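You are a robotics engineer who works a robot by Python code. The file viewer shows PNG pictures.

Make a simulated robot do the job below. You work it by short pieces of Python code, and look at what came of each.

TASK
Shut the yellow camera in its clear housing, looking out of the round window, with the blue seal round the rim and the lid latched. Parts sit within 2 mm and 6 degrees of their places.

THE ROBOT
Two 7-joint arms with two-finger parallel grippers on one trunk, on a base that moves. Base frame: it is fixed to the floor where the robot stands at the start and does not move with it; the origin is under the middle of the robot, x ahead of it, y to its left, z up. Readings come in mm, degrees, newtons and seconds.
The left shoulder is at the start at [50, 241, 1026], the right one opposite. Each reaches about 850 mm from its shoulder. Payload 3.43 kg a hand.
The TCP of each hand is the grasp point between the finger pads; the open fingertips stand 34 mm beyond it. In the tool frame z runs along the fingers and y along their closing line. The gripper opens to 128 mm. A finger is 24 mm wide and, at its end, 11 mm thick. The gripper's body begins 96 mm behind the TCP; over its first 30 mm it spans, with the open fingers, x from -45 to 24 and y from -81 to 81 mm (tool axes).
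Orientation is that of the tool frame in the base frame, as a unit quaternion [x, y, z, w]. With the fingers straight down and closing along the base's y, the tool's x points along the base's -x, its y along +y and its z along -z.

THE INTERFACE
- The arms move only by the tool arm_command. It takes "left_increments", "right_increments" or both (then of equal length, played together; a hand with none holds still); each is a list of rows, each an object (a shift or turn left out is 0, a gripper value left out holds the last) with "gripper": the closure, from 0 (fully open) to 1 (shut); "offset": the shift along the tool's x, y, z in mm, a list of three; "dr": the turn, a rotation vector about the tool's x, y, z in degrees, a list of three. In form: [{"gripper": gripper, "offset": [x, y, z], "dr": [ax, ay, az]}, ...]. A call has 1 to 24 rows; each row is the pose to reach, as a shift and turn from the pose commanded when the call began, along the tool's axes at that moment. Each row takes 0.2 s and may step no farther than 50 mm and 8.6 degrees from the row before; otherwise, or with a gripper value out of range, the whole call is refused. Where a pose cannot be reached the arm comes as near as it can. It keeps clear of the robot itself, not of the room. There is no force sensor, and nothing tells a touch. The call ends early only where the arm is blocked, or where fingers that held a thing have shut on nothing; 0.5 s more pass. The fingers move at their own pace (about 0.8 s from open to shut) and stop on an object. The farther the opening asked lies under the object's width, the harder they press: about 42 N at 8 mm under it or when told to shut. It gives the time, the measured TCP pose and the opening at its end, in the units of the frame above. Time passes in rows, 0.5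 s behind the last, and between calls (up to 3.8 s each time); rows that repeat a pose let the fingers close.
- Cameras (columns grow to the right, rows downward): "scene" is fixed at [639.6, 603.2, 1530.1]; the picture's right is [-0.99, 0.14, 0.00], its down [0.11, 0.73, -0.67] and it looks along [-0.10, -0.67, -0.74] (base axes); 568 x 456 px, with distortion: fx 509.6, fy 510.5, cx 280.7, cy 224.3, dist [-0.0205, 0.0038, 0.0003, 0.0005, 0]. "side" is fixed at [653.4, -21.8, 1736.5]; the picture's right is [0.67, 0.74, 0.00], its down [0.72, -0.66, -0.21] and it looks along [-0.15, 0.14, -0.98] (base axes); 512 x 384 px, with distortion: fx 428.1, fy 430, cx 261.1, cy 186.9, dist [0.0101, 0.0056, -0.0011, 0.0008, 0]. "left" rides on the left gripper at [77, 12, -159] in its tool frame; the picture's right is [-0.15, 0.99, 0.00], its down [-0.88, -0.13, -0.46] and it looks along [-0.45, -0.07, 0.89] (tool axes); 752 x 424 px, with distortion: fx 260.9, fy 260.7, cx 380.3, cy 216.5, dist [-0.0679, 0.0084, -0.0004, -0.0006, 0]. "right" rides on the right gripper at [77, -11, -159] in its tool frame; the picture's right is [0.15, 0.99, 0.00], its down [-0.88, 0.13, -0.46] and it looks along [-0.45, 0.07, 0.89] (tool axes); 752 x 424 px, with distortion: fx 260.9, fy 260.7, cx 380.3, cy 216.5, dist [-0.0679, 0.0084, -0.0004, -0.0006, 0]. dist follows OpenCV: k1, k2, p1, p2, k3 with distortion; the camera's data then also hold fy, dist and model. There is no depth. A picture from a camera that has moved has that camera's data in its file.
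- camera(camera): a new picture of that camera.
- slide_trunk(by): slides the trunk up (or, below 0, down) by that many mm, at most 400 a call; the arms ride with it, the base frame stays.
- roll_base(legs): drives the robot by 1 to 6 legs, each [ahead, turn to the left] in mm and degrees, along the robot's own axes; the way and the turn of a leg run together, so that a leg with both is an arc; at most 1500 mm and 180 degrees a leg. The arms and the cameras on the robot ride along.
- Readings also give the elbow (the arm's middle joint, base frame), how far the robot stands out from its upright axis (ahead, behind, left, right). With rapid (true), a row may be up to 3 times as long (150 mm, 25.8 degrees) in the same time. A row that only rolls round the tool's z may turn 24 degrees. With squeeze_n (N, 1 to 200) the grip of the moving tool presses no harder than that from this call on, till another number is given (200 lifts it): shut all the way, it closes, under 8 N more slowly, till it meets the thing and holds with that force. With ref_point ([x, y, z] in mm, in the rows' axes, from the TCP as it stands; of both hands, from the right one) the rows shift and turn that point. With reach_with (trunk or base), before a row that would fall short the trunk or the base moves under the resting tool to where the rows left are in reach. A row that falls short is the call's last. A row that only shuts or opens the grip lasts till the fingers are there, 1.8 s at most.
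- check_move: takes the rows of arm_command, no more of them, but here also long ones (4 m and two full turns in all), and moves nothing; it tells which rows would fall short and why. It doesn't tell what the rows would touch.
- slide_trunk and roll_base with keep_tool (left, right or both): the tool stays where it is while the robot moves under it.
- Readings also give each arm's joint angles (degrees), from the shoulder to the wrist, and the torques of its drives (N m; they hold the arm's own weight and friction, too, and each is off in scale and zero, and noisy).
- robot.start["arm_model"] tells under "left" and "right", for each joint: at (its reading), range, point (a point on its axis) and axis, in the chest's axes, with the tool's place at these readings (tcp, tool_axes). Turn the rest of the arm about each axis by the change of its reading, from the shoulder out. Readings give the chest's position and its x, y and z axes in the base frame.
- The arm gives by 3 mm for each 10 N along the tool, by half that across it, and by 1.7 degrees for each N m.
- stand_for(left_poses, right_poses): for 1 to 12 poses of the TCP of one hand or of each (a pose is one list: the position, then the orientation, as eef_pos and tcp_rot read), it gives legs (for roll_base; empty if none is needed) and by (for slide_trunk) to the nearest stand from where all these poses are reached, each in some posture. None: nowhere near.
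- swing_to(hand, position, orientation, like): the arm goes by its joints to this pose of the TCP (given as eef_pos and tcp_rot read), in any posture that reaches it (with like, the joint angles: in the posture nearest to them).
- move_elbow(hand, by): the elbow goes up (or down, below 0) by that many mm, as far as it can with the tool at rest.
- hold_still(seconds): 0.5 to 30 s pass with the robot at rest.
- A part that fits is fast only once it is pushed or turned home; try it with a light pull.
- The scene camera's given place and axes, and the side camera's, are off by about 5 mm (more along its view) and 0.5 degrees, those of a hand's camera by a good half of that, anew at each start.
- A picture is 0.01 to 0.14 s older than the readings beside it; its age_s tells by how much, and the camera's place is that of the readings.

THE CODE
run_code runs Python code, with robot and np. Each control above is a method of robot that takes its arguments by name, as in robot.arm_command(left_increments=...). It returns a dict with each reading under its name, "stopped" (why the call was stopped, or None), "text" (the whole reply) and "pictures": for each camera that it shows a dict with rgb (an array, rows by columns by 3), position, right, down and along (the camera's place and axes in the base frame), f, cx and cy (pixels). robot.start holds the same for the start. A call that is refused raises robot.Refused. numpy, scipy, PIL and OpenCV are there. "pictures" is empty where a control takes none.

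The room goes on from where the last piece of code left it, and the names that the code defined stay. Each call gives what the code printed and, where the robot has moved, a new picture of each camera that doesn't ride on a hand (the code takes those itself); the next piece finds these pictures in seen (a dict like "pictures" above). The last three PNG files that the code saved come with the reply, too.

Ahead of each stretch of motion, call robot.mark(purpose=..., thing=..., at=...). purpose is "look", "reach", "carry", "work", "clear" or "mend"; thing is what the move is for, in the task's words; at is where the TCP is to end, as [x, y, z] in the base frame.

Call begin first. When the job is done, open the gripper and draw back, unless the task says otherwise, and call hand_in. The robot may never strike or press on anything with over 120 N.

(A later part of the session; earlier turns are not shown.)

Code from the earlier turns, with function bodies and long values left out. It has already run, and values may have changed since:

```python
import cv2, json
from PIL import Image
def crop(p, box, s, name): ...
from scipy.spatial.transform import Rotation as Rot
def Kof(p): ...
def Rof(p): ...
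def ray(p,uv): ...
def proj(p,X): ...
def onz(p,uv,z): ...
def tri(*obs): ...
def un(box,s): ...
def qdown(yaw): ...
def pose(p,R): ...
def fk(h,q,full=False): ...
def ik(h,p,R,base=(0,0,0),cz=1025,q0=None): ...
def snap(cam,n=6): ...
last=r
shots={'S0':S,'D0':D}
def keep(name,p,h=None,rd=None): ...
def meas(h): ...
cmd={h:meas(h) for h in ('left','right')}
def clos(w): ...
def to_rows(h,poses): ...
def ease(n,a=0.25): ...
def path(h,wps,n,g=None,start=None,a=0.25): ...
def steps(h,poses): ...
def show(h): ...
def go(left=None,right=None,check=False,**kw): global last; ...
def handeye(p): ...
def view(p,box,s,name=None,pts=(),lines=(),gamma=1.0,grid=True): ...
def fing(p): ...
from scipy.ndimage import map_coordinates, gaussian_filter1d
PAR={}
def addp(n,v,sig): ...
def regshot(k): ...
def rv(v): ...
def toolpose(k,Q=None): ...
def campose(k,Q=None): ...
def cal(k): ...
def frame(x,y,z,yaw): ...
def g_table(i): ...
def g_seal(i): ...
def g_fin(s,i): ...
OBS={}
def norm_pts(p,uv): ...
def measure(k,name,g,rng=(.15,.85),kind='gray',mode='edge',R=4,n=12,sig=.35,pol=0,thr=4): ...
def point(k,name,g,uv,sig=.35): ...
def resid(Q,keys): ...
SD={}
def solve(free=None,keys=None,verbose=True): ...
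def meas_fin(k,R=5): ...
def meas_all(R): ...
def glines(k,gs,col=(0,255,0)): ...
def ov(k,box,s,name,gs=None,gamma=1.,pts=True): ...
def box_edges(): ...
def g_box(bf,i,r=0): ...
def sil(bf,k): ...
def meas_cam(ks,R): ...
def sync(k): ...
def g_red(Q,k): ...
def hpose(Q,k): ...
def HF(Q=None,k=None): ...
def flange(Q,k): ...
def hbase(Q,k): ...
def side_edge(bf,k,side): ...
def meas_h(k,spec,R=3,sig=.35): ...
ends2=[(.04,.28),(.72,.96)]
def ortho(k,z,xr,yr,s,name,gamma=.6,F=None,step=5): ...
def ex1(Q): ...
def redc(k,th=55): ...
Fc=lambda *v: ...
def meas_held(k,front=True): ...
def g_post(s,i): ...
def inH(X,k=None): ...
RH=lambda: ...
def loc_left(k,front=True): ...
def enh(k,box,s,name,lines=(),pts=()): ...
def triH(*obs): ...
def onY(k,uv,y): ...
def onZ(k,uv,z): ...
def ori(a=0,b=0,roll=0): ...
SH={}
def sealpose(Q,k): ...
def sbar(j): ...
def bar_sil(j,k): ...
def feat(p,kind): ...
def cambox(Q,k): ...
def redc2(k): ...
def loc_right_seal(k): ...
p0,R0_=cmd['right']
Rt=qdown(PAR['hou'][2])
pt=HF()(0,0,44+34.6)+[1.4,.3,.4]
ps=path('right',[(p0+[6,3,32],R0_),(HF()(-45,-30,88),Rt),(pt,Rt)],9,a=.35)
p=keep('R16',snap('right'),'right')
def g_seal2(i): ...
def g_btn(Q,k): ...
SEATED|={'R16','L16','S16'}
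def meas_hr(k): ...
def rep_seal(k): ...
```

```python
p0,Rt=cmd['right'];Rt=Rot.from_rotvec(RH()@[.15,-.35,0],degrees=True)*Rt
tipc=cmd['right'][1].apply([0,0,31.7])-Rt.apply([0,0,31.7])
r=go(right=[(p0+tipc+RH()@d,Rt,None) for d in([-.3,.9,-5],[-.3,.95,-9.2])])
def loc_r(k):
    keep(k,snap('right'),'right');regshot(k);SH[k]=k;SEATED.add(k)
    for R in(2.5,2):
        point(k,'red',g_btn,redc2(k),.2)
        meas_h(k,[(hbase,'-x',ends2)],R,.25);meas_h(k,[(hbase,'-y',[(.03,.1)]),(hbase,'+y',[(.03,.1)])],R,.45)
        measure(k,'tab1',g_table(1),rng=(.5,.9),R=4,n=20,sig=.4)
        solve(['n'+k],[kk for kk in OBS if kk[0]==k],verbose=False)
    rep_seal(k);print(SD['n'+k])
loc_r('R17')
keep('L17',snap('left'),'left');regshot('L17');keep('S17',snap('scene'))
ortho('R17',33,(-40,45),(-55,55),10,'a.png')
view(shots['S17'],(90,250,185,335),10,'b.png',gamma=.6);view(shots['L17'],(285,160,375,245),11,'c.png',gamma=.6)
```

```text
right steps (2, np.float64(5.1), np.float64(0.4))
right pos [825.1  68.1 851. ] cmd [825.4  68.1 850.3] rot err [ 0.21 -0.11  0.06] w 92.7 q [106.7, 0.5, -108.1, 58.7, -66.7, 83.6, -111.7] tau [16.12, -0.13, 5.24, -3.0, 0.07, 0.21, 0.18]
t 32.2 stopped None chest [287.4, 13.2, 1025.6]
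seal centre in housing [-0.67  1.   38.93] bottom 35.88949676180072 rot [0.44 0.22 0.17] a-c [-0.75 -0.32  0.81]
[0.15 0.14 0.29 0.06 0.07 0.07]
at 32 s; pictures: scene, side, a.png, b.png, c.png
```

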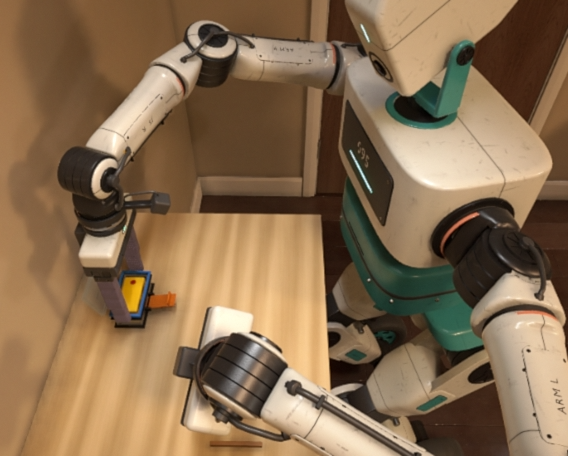

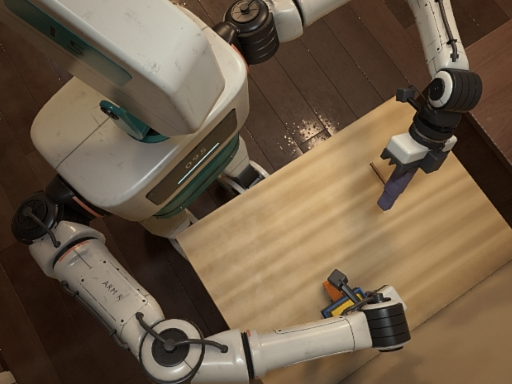

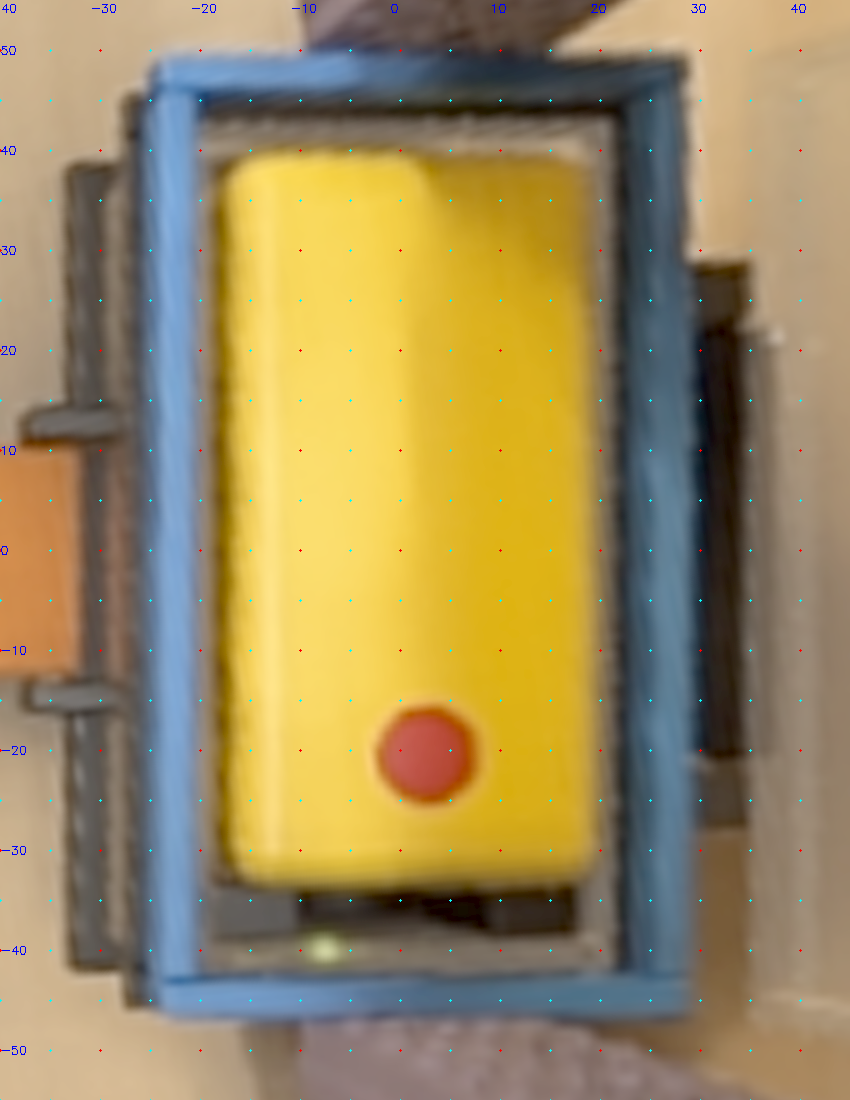

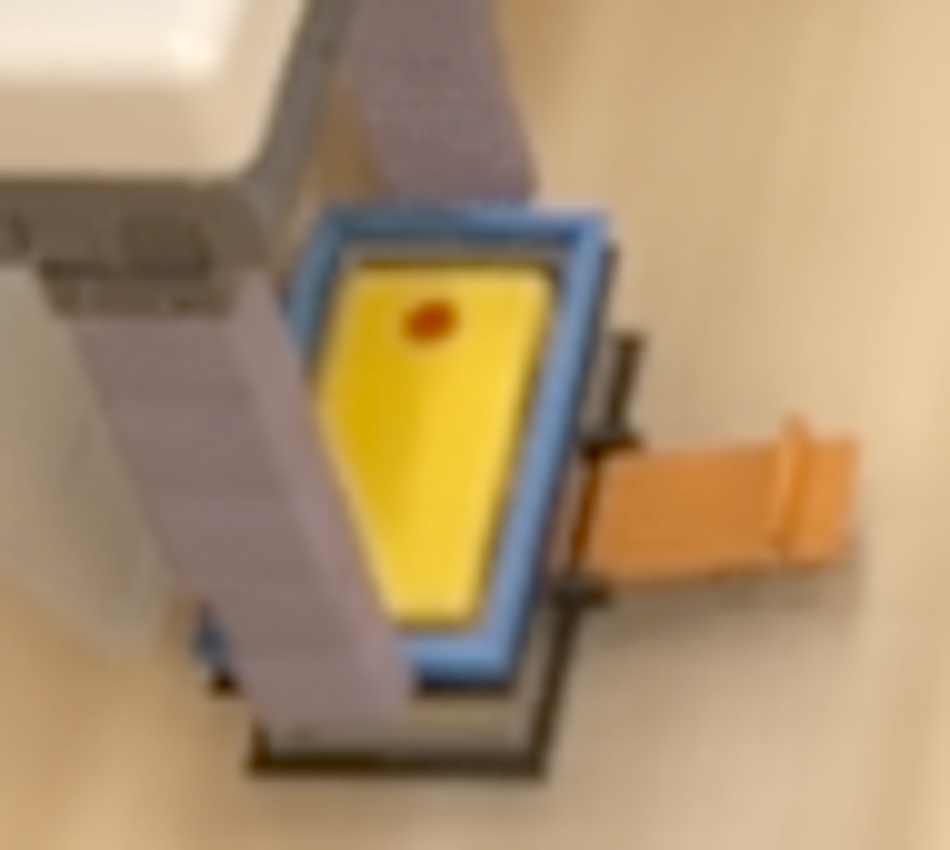

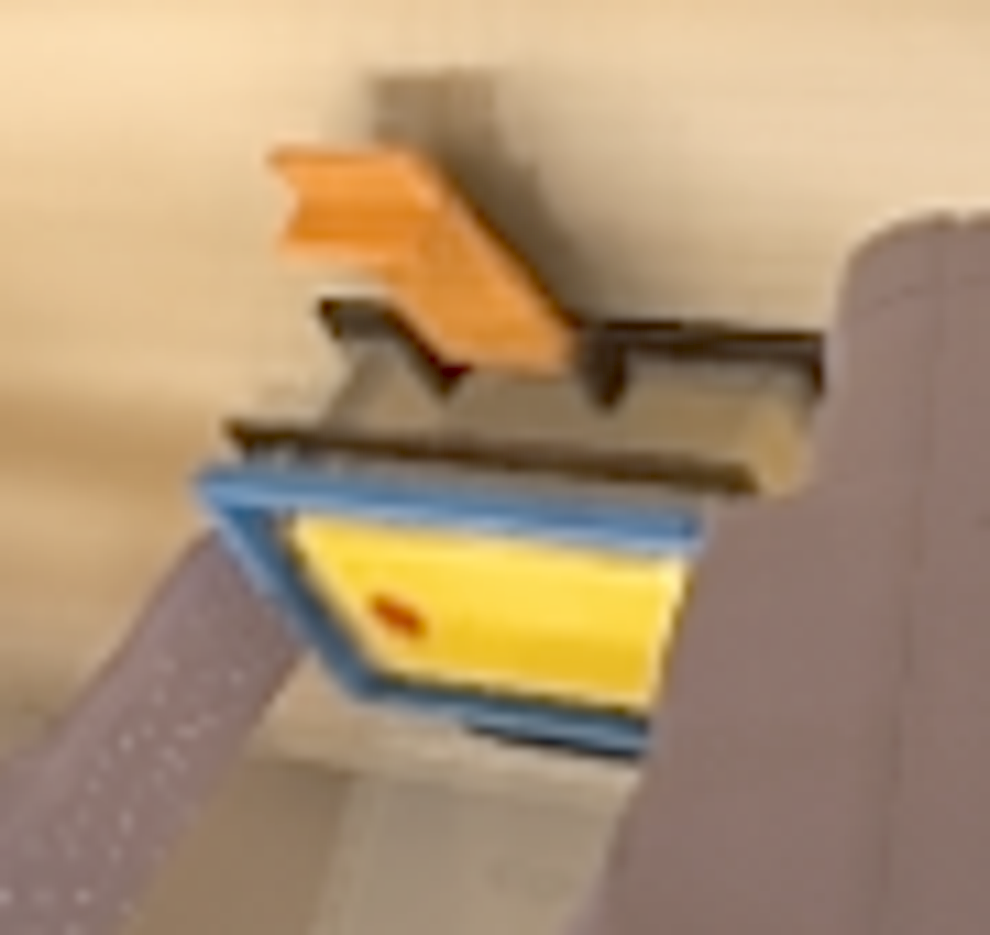

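```python
p0,Rt=cmd['right']
r=go(right=[(p0+RH()@[.65,-1.0,-2.2],Rt,None)])
loc_r('R18')
ortho('R18',33,(-40,45),(-55,55),10,'a.png')
```

```text
right steps (1, np.float64(2.5), np.float64(0.0))
right pos [824.9  68.1 847.4] cmd [825.9  67.  848.1] rot err [ 0.21 -0.11  0.06] w 92.7 q [106.6, 0.7, -108.2, 59.1, -66.8, 83.4, -111.6] tau [16.06, 0.59, 5.15, -2.54, 0.01, 0.12, 0.26]
t 32.7 stopped None chest [287.4, 13.1, 1025.6]
seal centre in housing [-0.45  0.09 36.07] bottom 33.02982214507153 rot [0.36 0.26 0.16] a-c [-1.14 -0.12  0.15]
[0.15 0.13 0.28 0.06 0.07 0.07]
at 33 s; pictures: scene, side, a.png
```

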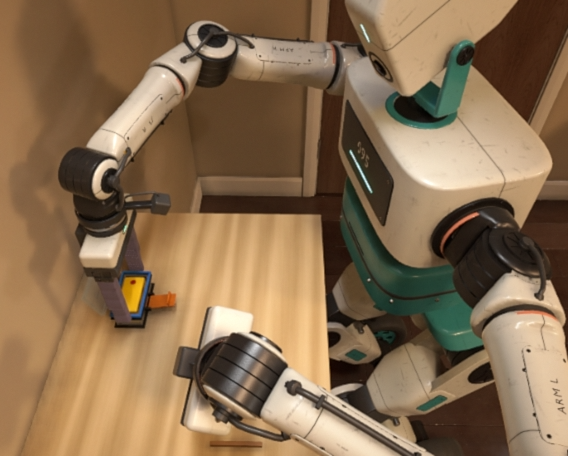

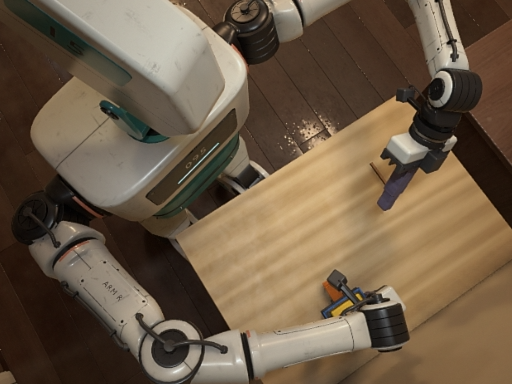

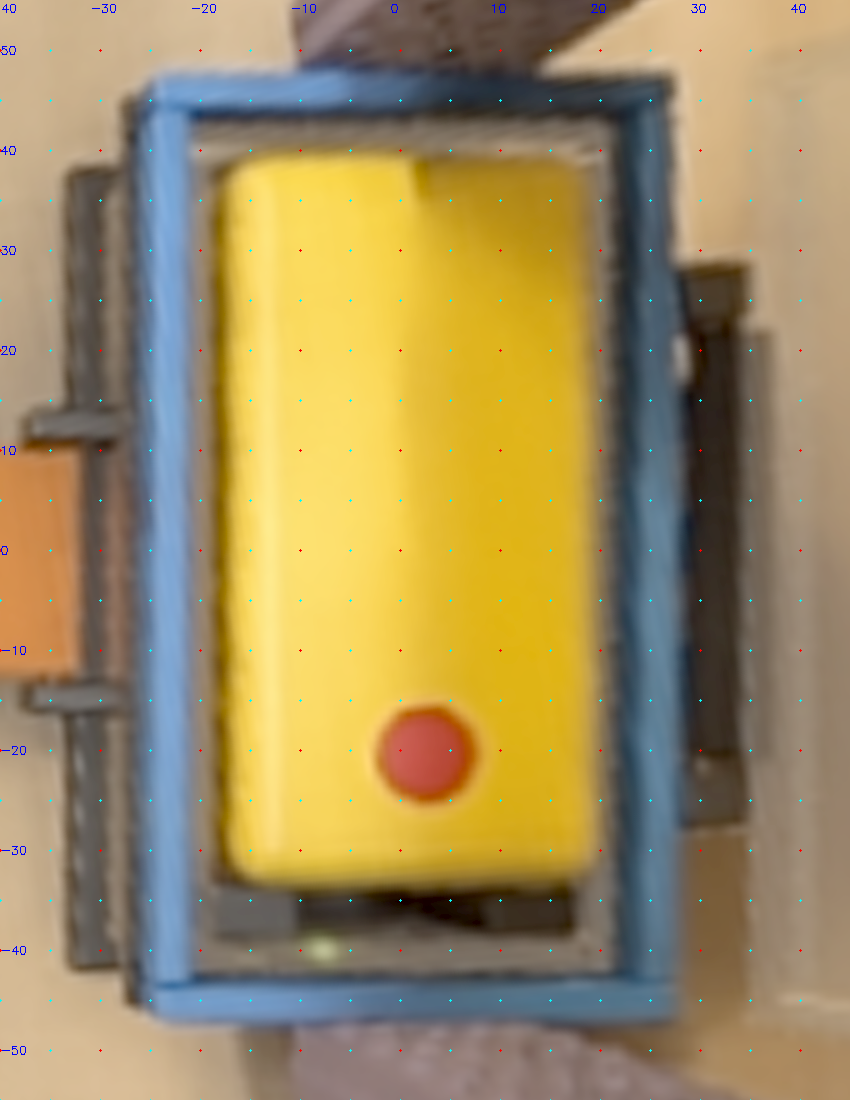

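```python
p0,Rt=cmd['right']
r=go(right=[(p0+RH()@d,Rt,None) for d in([.45,-.05,-.6],[.45,-.05,-2.6],[.45,-.05,-4.7])])
loc_r('R19')
k='R19'
for i,rg in [(0,(.1,.3)),(1,(.15,.85)),(2,(.7,.9)),(3,(.15,.85))]:
    for k in('R18','R19'): measure(k,f'seal{i}',g_seal2(i),kind='blue',mode='ridge',R=5,sig=.4,rng=rg)
print([(kk,round(float(np.mean(e)),2)) for kk,e in zip(OBS,resid(PAR,list(OBS))) if kk[0] in('R18','R19') and 'seal' in kk[1]])
keep('L19',snap('left'),'left');regshot('L19');keep('S19',snap('scene'))
ortho('R19',33,(-40,45),(-55,55),10,'a.png')
view(shots['S19'],(90,250,185,335),10,'b.png',gamma=.6);view(shots['L19'],(285,160,375,245),11,'c.png',gamma=.6)
```

```text
right steps (3, np.float64(2.1), np.float64(0.0))
right pos [824.1  66.  844.1] cmd [826.3  66.9 843.4] rot err [ 0.21 -0.11  0.06] w 92.8 q [106.2, 0.7, -108.4, 59.1, -67.0, 83.1, -111.5] tau [14.21, -0.68, 4.38, -2.4, 0.09, 0.19, 0.16]
t 33.6 stopped None chest [287.0, 11.5, 1027.0]
seal centre in housing [-0.48  0.03 32.8 ] bottom 29.762007064007086 rot [0.37 0.25 0.12] a-c [-1.62 -0.06  1.58]
[0.15 0.13 0.28 0.06 0.07 0.07]
[(('R18', 'seal0'), 0.06), (('R19', 'seal0'), 0.17), (('R18', 'seal1'), 0.43), (('R19', 'seal1'), 0.58), (('R18', 'seal2'), 0.05), (('R19', 'seal2'), 0.18), (('R18', 'seal3'), -0.07), (('R19', 'seal3'), -0.2)]
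at 34 s; pictures: scene, side, a.png, b.png, c.png
```

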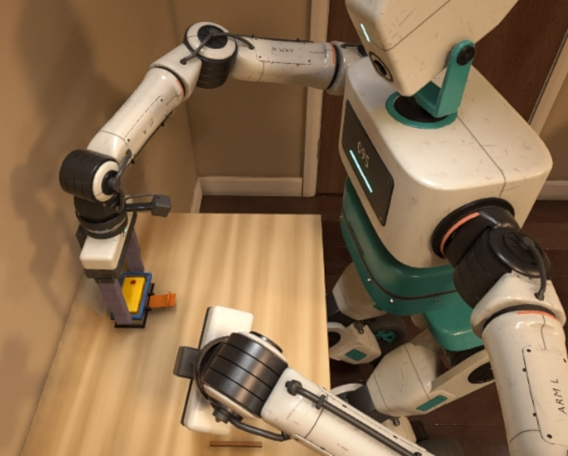

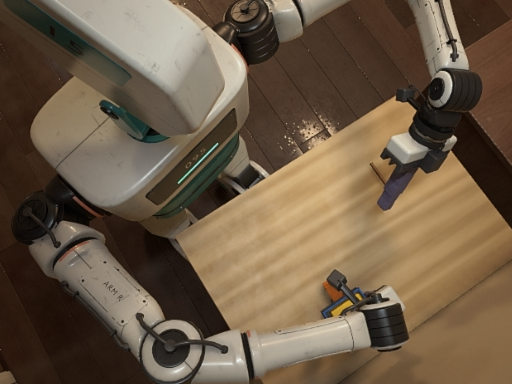

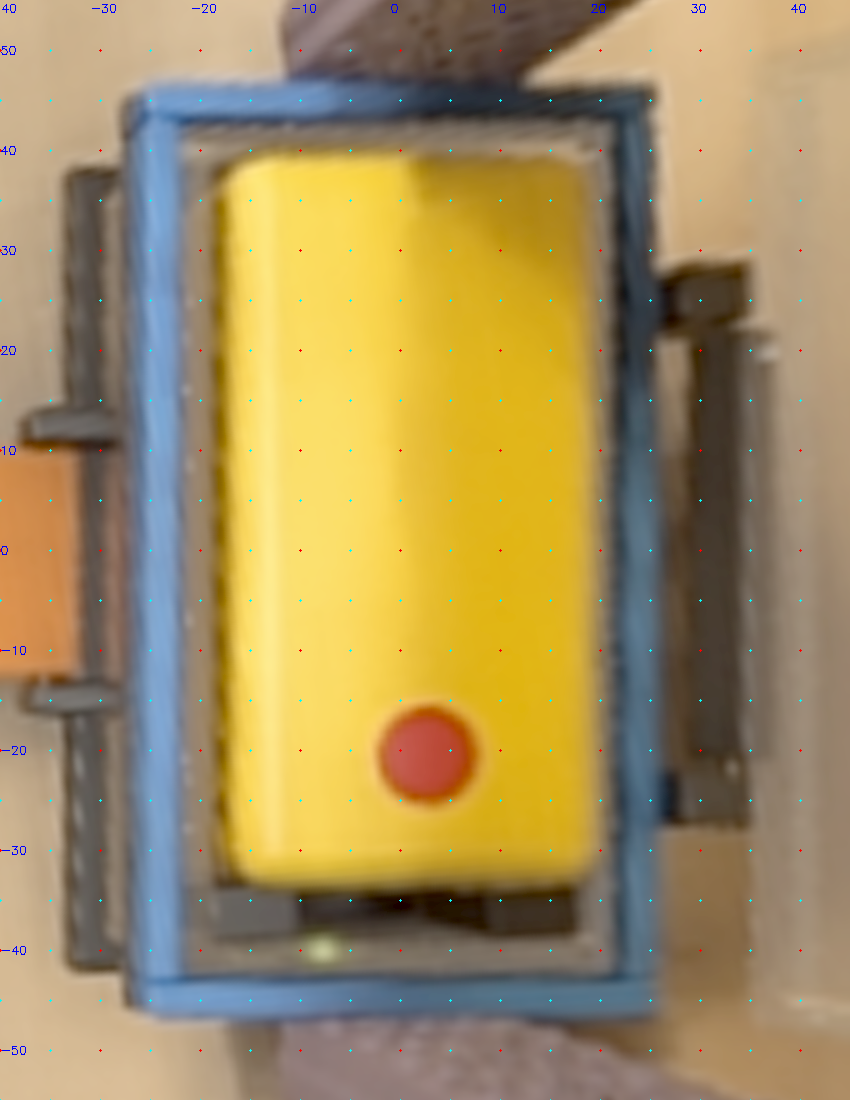

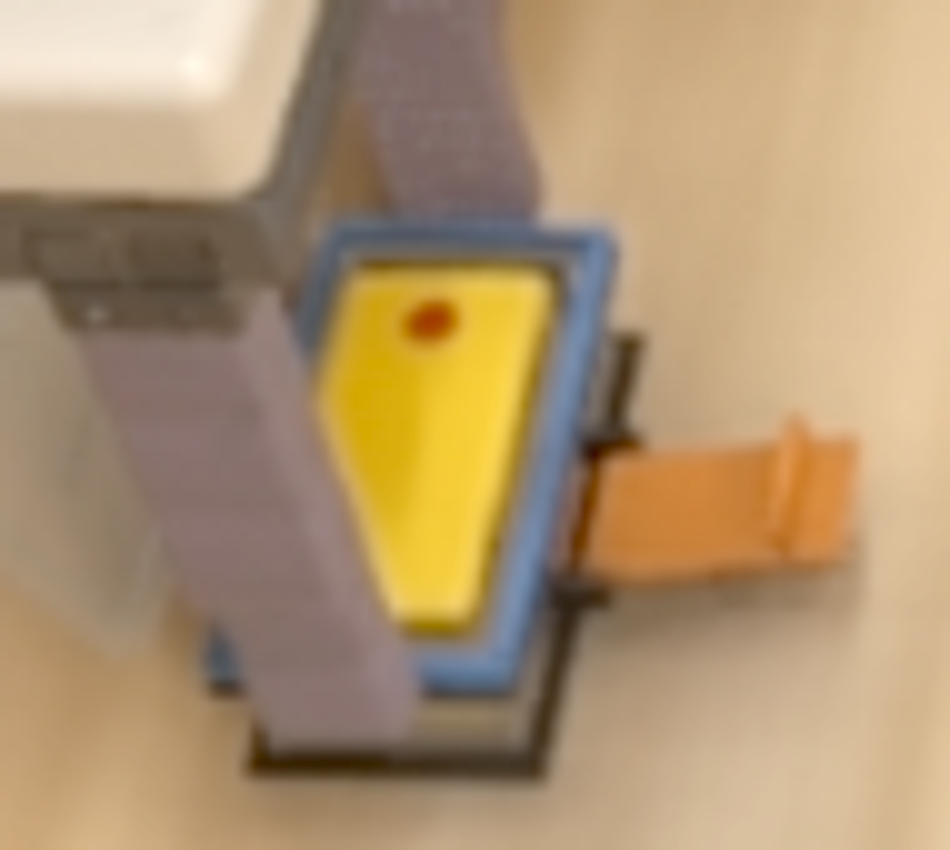

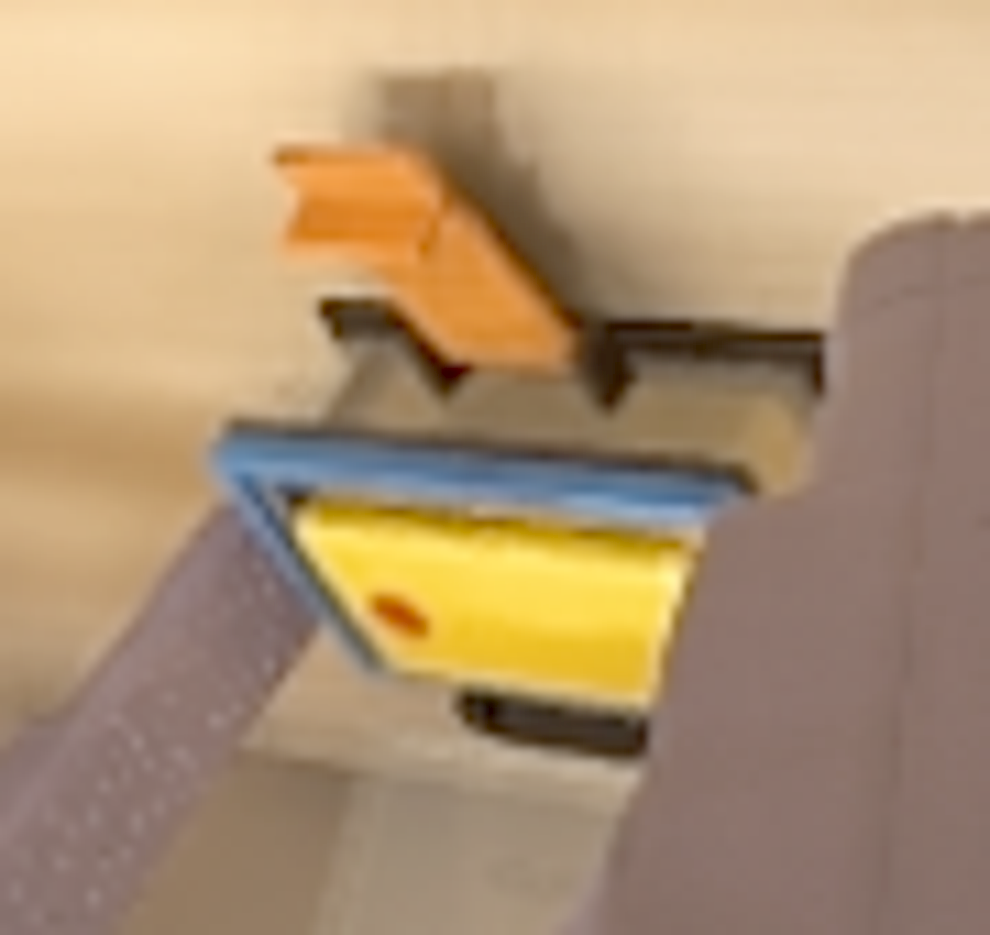

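```python
import matplotlib;matplotlib.use('Agg');import matplotlib.pyplot as plt
def reg_like(k,k0,box=(430,10,740,260)):
    # pose of a resting camera: as in k0, plus the image shift
    f=lambda kk:shots[kk]['rgb'][box[1]:box[3],box[0]:box[2]].astype(np.float32).mean(2)
    W=np.eye(2,3,dtype=np.float32);cc,W=cv2.findTransformECC(f(k0),f(k),W,cv2.MOTION_TRANSLATION,(3,100,1e-5));return W[:,2]
fig,ax=plt.subplots(3,1,figsize=(12,12))
zs=np.arange(-5,50,.2)
for k in['L13','L17','L19']:
    sh=reg_like(k,'L13',(305,165,358,195));print(k,sh);p=cal('L13');im=shots[k]['rgb'].astype(float)
    for c,ls in((0,'-'),(2,'--')):
        v=np.mean([map_coordinates(im[...,c],(proj(p,[HF()(-25.8,y,z) for z in zs])+sh)[:,::-1].T,order=1) for y in np.arange(20,38,1.)],0)
        ax[0].plot(zs,v,ls,label=k+str(c))
for k in['S13','S17','S19']:
    p=cal('S13');im=shots[k]['rgb'].astype(float)
    for c,ls in((0,'-'),(2,'--')):
        v=np.mean([map_coordinates(im[...,c],proj(p,[HF()(x,46.6,z) for z in zs])[:,::-1].T,order=1) for x in np.arange(-20,-12,1.)],0)
        ax[1].plot(zs,v,ls,label=k+str(c))
        v=np.mean([map_coordinates(im[...,c],proj(p,[HF()(x,-46.6,z) for z in zs])[:,::-1].T,order=1) for x in np.arange(-22,-16,1.)],0)
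        ax[2].plot(zs,v,ls,label=k+str(c))
for a_ in ax:a_.legend();a_.grid();a_.set_xticks(range(-4,50,2))
plt.tight_layout();plt.savefig('a.png');plt.close()
```

```text
Traceback (most recent call last):
  File "code40", line 2, in <module>
    import matplotlib;matplotlib.use('Agg');import matplotlib.pyplot as plt
    ^^^^^^^^^^^^^^^^^
ModuleNotFoundError: No module named 'matplotlib'
at 34 s; pictures: none, as the robot has not moved
```

```python
def face(k,kind,c,ur,zr,s,name,kcal=None,gamma=.6):
    if kcal: shots['tmp']=None
    H=HF(PAR,k)
    F={'x':lambda u,z,_:H(c,-u,z),'y':lambda u,z,_:H(u,c,z)}[kind]
    if kcal:
        old=shots[kcal]['rgb'];shots[kcal]['rgb']=shots[k]['rgb'];ortho(kcal,0,ur,zr,s,name,F=F,gamma=gamma);shots[kcal]['rgb']=old
    else: ortho(k,0,ur,zr,s,name,F=F,gamma=gamma)
    return np.array(Image.open(name))
import os
ims=[face(k,'x',-25.8,(-50,55),(-3,45),9,'/tmp/t.png','L13') for k in('L13','L19')]
ims2=[face(k,'y',46.6,(-35,35),(-3,45),9,'/tmp/t.png','S13') for k in('S13','S19')]
ims3=[face(k,'y',-46.6,(-35,35),(-3,45),9,'/tmp/t.png','S13') for k in('S13','S19')]
Image.fromarray(np.vstack(ims)).save('a.png');Image.fromarray(np.vstack([np.hstack(ims2),np.hstack(ims3)])).save('b.png')
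```

```text
at 34 s; pictures: t.png, a.png, b.png
```

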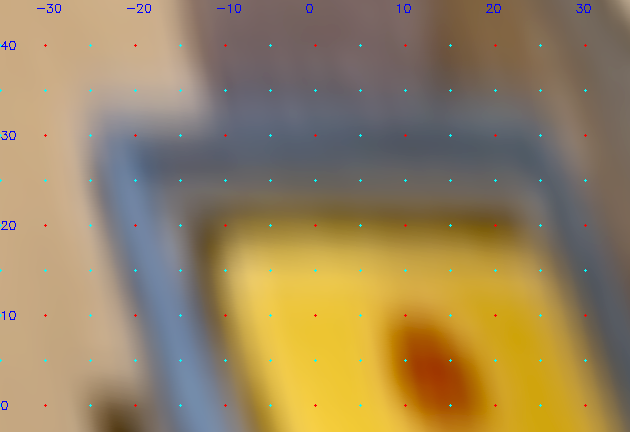

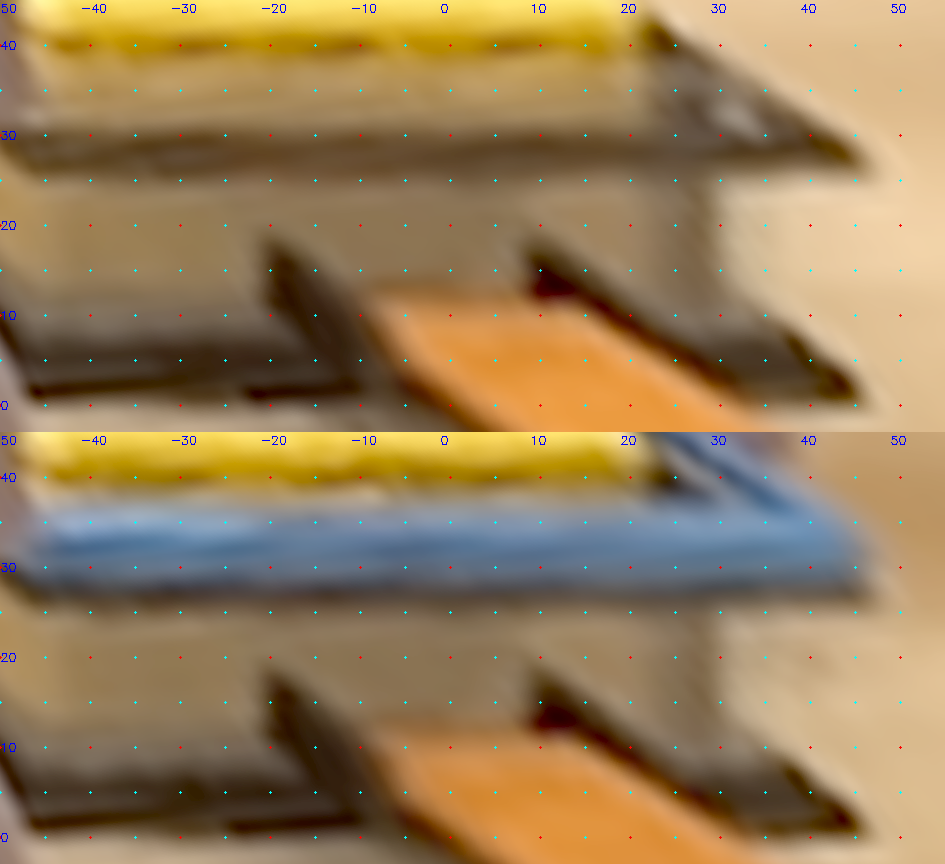

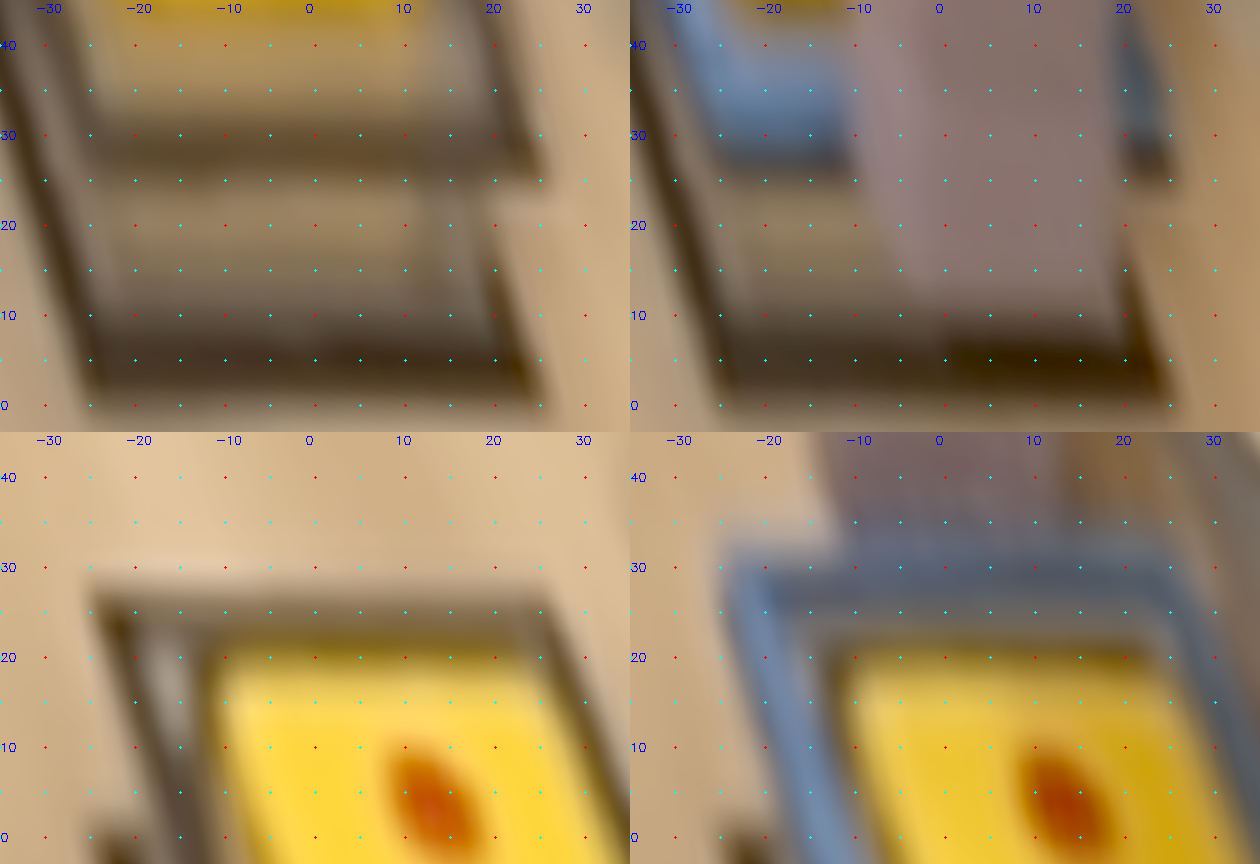

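```python
p0,Rt=cmd['right']
robot.mark(purpose='work',thing='blue seal',at=HF()(0,0,29+34.6).tolist())
r=go(right=[(p0+[0,0,-2],Rt,None)])
loc_r('R20')
for i,rg in [(0,(.1,.3)),(1,(.15,.85)),(2,(.7,.9)),(3,(.15,.85))]: measure('R20',f'seal{i}',g_seal2(i),kind='blue',mode='ridge',R=5,sig=.4,rng=rg)
print([(kk,round(float(np.mean(e)),2)) for kk,e in zip(OBS,resid(PAR,list(OBS))) if kk[0] in('R20','R19') and 'seal' in kk[1]])
keep('L20',snap('left'),'left');regshot('L20')
ortho('R20',33,(-40,45),(-55,55),10,'a.png');face('L20','x',-25.8,(-50,55),(-3,45),9,'b.png','L13');
```

```text
right steps (1, np.float64(2.0), np.float64(0.0))
right pos [824.1  66.1 843.7] cmd [826.3  66.9 841.4] rot err [-0.13 -0.09 -0.06] w 92.8 q [106.1, 0.6, -108.4, 58.9, -67.1, 83.2, -111.5] tau [13.63, -0.21, 4.22, -2.01, -0.02, 0.05, 0.22]
t 34.0 stopped None chest [287.0, 11.6, 1027.0]
seal centre in housing [-0.42  0.01 32.22] bottom 29.18436478843875 rot [0.19 0.24 0.07] a-c [-1.55  0.01  3.  ]
[0.15 0.13 0.28 0.06 0.07 0.07]
[(('R19', 'seal0'), 0.17), (('R19', 'seal1'), 0.58), (('R19', 'seal2'), 0.18), (('R19', 'seal3'), -0.2), (('R20', 'seal0'), 0.16), (('R20', 'seal1'), 0.69), (('R20', 'seal2'), 0.24), (('R20', 'seal3'), -0.26)]
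at 34 s; pictures: scene, side, a.png, b.png
```

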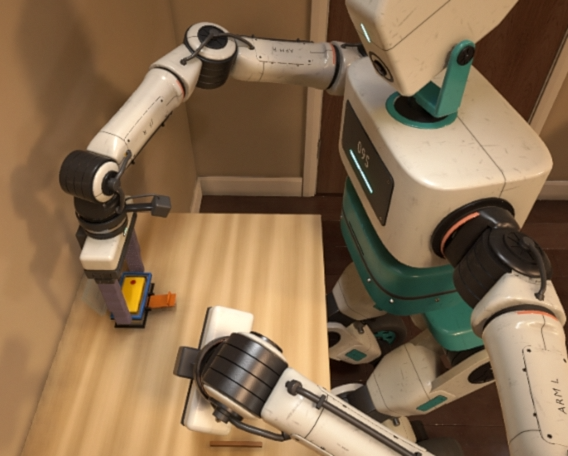

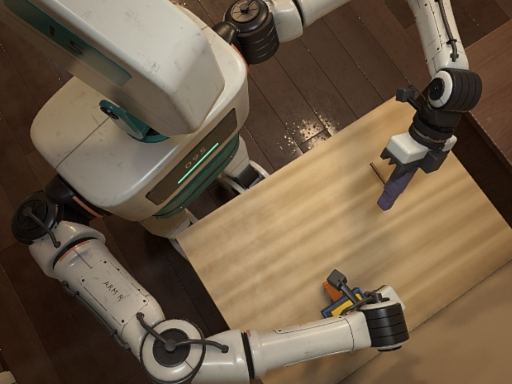

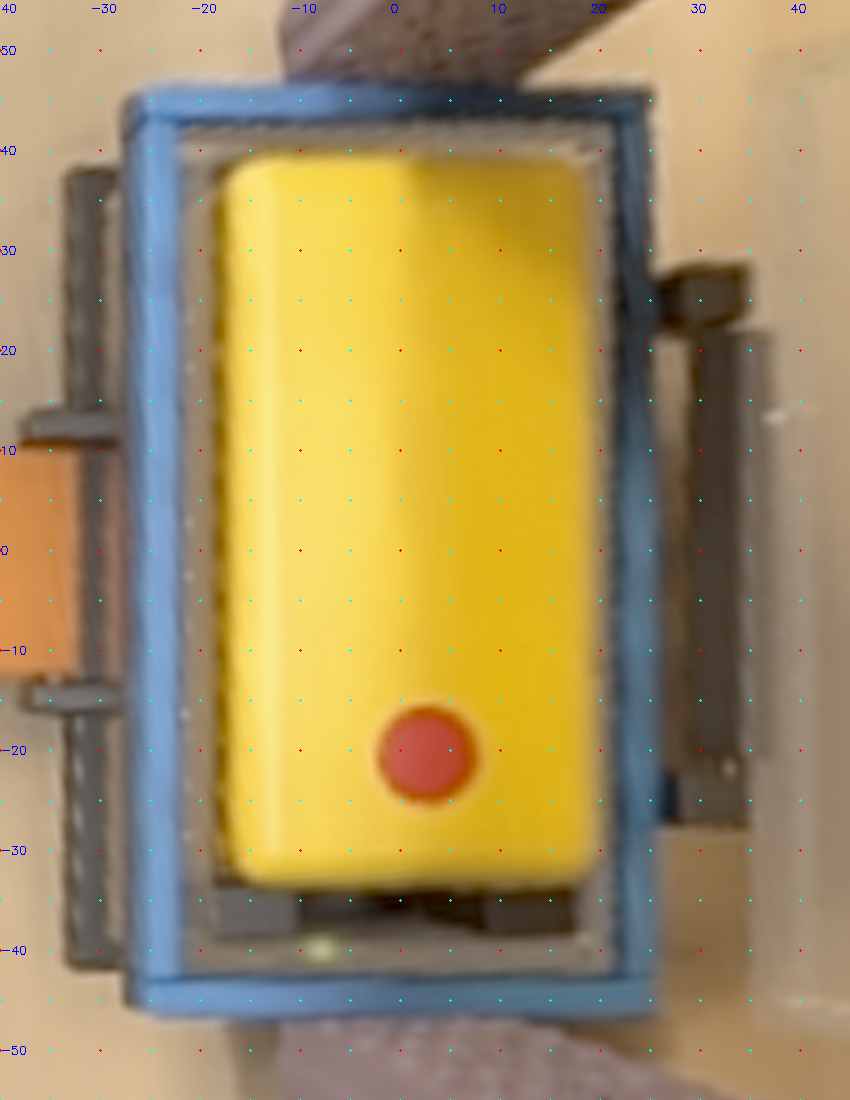

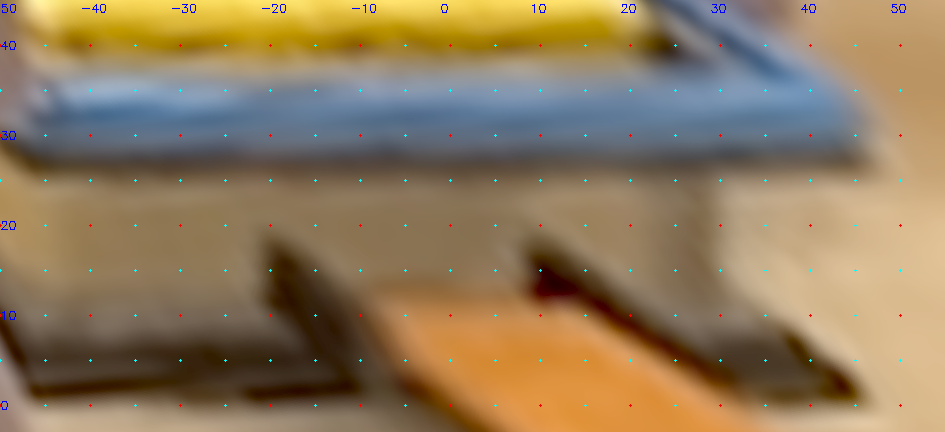

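```python
view(shots['R20'],(355,80,435,165),12,'a.png',gamma=.8)
view(shots['L13'],(302,165,352,210),20,'b.png',gamma=.8)
view(shots['L12'],(395,155,475,210),14,'c.png',gamma=.8)
```

```text
at 34 s; pictures: a.png, b.png, c.png
```

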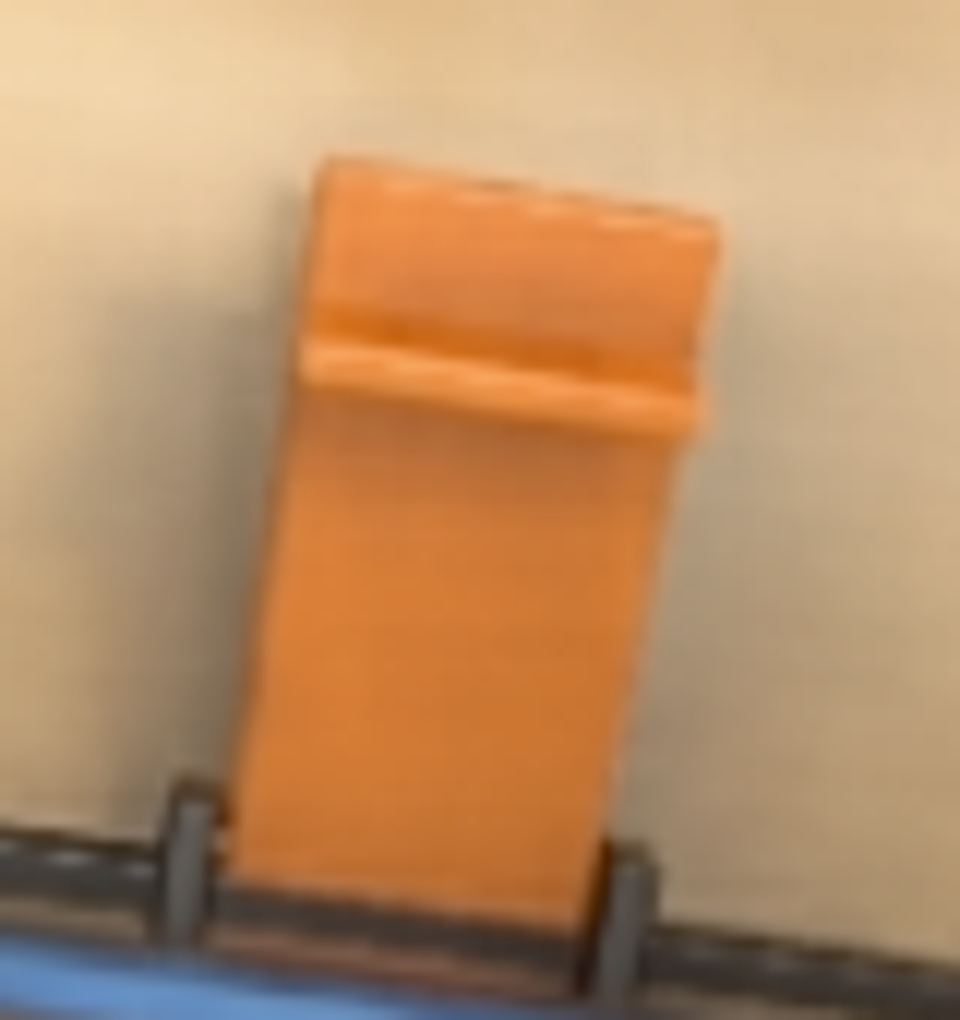

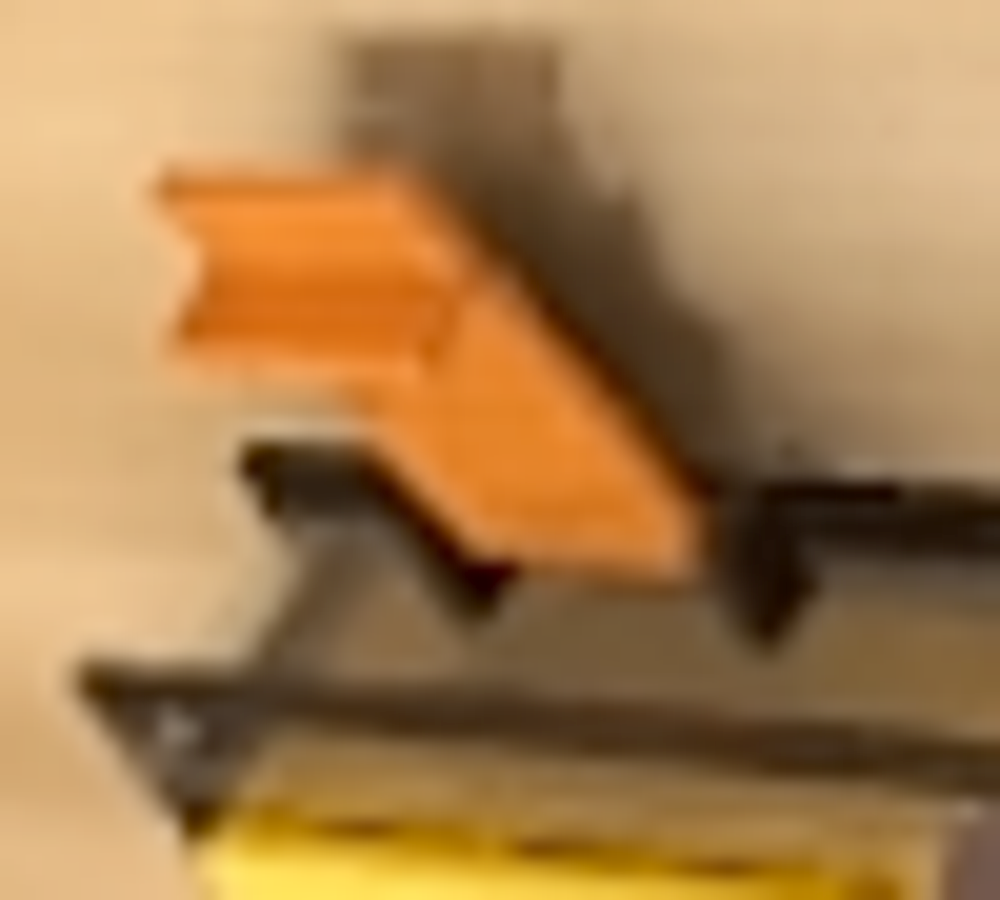

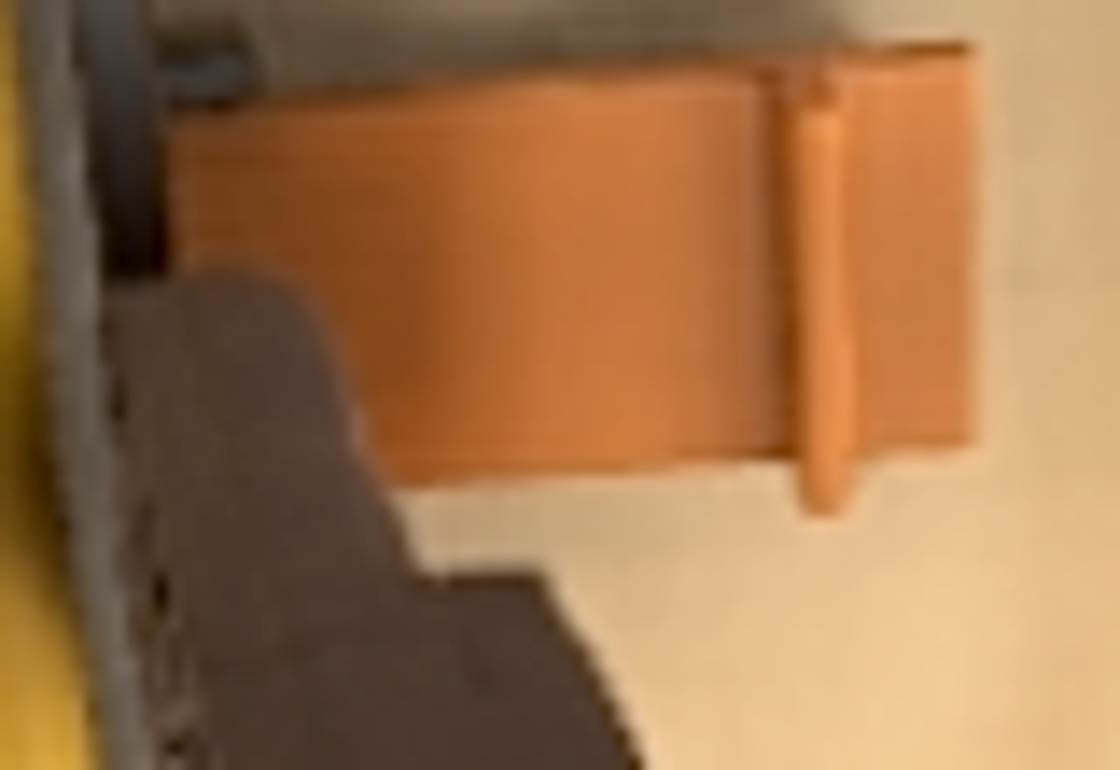

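```python
a=un((355,80),12);b=un((302,165),20);c=un((395,155),14);d=un((280,10),7)
print('tip -y',triH(('R20',a(317,158)),('L13',b(152,188)),('L12',c(978,52)),('L6',d(1115,257))))
print('tip +y',triH(('R20',a(724,219)),('L13',b(385,190)),('L12',c(977,444)),('L6',d(1127,486))))
print('hook -y',triH(('R20',a(296,360)),('L13',b(175,355)),('L12',c(818,105)),('L6',d(1033,259))))
print('hook +y',triH(('R20',a(708,415)),('L13',b(412,372)),('L12',c(826,518)),('L6',d(1046,497))))
print('root -y',triH(('R20',a(228,880)),('L13',b(478,558)),('L6',d(728,320))))
print('root +y',triH(('R20',a(583,932)),('L13',b(690,582)),('L6',d(755,537))))
print('lug -y top front',triH(('R20',a(197,805)),('L12',c(255,72)),('L6',d(765,286))))
from scipy.spatial import cKDTree
def boxpts(lo,hi,st=4):
    ax=[np.linspace(l,h,max(2,int(np.ceil((h-l)/st))+1)) for l,h in zip(lo,hi)];g=np.stack(np.meshgrid(*ax,indexing='ij'),-1)
    m=np.zeros(g.shape[:3],bool);m[[0,-1]]=1;m[:,[0,-1]]=1;m[:,:,[0,-1]]=1;return g[m]
def handpts(w,h):
    w=w/2;f=np.vstack([boxpts((-12,w,12),(12,w+11,34),2),boxpts((-13,w,-20),(13,w+18,12),3),boxpts((-15,w,-96),(15,w+20,-20))])
    cy=12 if h=='left' else -11
    return np.vstack([f,f*[1,-1,1]]),np.vstack([boxpts((-45,-85,-165),(26,85,-96),8),boxpts((-55,-55,-290),(55,55,-165),10),boxpts((55,cy-25,-195),(103,cy+25,-148),8)])
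RHr=Rot.from_matrix(RH());H0=HF()(0,0,0)
def toH(P): return RHr.inv().apply(P-H0)
def tip_pose(Ch,R,ct): return HF()(*Ch)-R.apply(ct),R
def boxdist(P,lo,hi):
    d=np.maximum(np.array(lo)-P,P-np.array(hi));return (np.linalg.norm(np.maximum(d,0),axis=1)+np.minimum(d.max(1),0)).min()
HL=np.array([30,0,33.]);HA=np.array([-29,0,11.])
def liddist(P,th): return boxdist(Rot.from_euler('y',-th,degrees=True).apply(P-HL)+HL,(-26,-47,33),(26,47,42.5))
print('lid corners at 115',Rot.from_euler('y',115,degrees=True).apply(np.array([[-26,0,33],[-26,0,42.5],[26,0,33]])-HL)+HL)
def state(h,p,R,w): return [toH(p+R.apply(x)) for x in handpts(w,h)]
CL=np.array([12,11,34.])
def E(th): return Rot.from_euler('y',th,degrees=True).apply(np.array([-26,0,42.5])-HL)+HL
# approach of both hands
n=13
RL=ori(18,30);RR=ori(0,-50);WR=46;CR=np.array([-12,-WR/2,34.])
pR0,RR0=cmd['right'];pR0=pR0+[0,0,2.5]
pr=path('right',[(pR0+[-2,-1,24],RR0),(HF()(-42,-22,92),ori(0,-14)),tip_pose((-66,-24,14),RR,CR)],n,start=(pR0,RR0),a=.25)
pr=[(p,R,WR if i>=4 else None) for i,(p,R,g) in enumerate(pr)]
pl=path('left',[tip_pose((25,105,100),RL,CL),tip_pose((72,62,82),RL,CL),tip_pose((74,24,60),RL,CL)],n-2,a=.3)
pl=[(cmd['left'][0],cmd['left'][1],None)]*2+pl
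print(steps('left',pl),steps('right',pr))
for i in range(n):
    fl,bl=state('left',*pl[i][:2],0);w=104 if i<7 else (75 if i<8 else WR);fr,br=state('right',*pr[i][:2],w)
    A_=np.vstack([fl,bl]);B_=np.vstack([fr,br])
    print(i,'L: lid %.0f wall %.0f | R: lid %.0f hous %.0f latch %.0f table %.0f | LR %.0f'%(liddist(A_,115),111-A_[:,0].max(),liddist(B_,115),boxdist(B_,(-26,-47,0),(26,47,39)),boxdist(B_,(-74,-12,10),(-26,12,26)),B_[:,2].min(),cKDTree(A_).query(B_)[0].min()))
print(ik('right',*pr[-1][:2],(287,13,5),q0=last['right_joint angles']),ik('left',*pl[-1][:2],(287,13,5),q0=last['left_joint angles']))
go(left=pl,right=pr,check=True)
```

```text
tip -y (array([-73. , -12.2,  19.3]), [0.4, 0.3, 0.3, 0.1])
tip +y (array([-73.4,  12.1,  19.7]), [0.3, 0.7, 0.3, 0.6])
hook -y (array([-62.3, -12.3,  25.9]), [0.2, 0.2, 0.2, 0.2])
hook +y (array([-62.5,  12.4,  26.8]), [0.4, 0.5, 0.1, 0.5])
root -y (array([-27.4, -11.8,  12.6]), [0.2, 0.2, 0.3])
root +y (array([-28.1,  12.1,  14.6]), [0.4, 0.8, 0.4])
lug -y top front (array([-32.4, -14.8,  14.2]), [0.2, 0.2, 0.0])
lid corners at 115 [[53.67  0.   83.75]
 [62.28  0.   79.74]
 [31.69  0.   36.63]]
(13, np.float64(39.7), np.float64(0.9)) (13, np.float64(19.1), np.float64(5.8))
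0 L: lid 210 wall 235 | R: lid 18 hous 5 latch 44 table 36 | LR 136
1 L: lid 210 wall 235 | R: lid 23 hous 12 latch 49 table 50 | LR 140
2 L: lid 203 wall 227 | R: lid 29 hous 15 latch 50 table 52 | LR 134
3 L: lid 186 wall 207 | R: lid 44 hous 17 latch 50 table 49 | LR 115
4 L: lid 159 wall 175 | R: lid 61 hous 19 latch 51 table 45 | LR 97
5 L: lid 126 wall 139 | R: lid 70 hous 19 latch 54 table 40 | LR 84
6 L: lid 94 wall 104 | R: lid 77 hous 23 latch 51 table 33 | LR 75
7 L: lid 65 wall 72 | R: lid 83 hous 26 latch 36 table 31 | LR 92
8 L: lid 42 wall 41 | R: lid 90 hous 32 latch 22 table 30 | LR 105
9 L: lid 18 wall 12 | R: lid 94 hous 36 latch 17 table 21 | LR 101
10 L: lid 10 wall 6 | R: lid 96 hous 38 latch 15 table 13 | LR 92
11 L: lid 6 wall 6 | R: lid 97 hous 39 latch 13 table 8 | LR 84
12 L: lid 4 wall 6 | R: lid 97 hous 39 latch 12 table 6 | LR 80
(array([  70.,   45.,  -74.,  113.,  -91.,   48., -104.]), 0.0, array([ 596., -409.,  951.])) (array([ 86.,  19., -73.,  61.,  99., -74.,  21.]), 0.0, array([ 607.,  366., 1012.]))
left steps (13, np.float64(39.7), np.float64(0.9))
right steps (13, np.float64(19.1), np.float64(5.8))
every row is in reach
at 34 s; pictures: scene, side
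```

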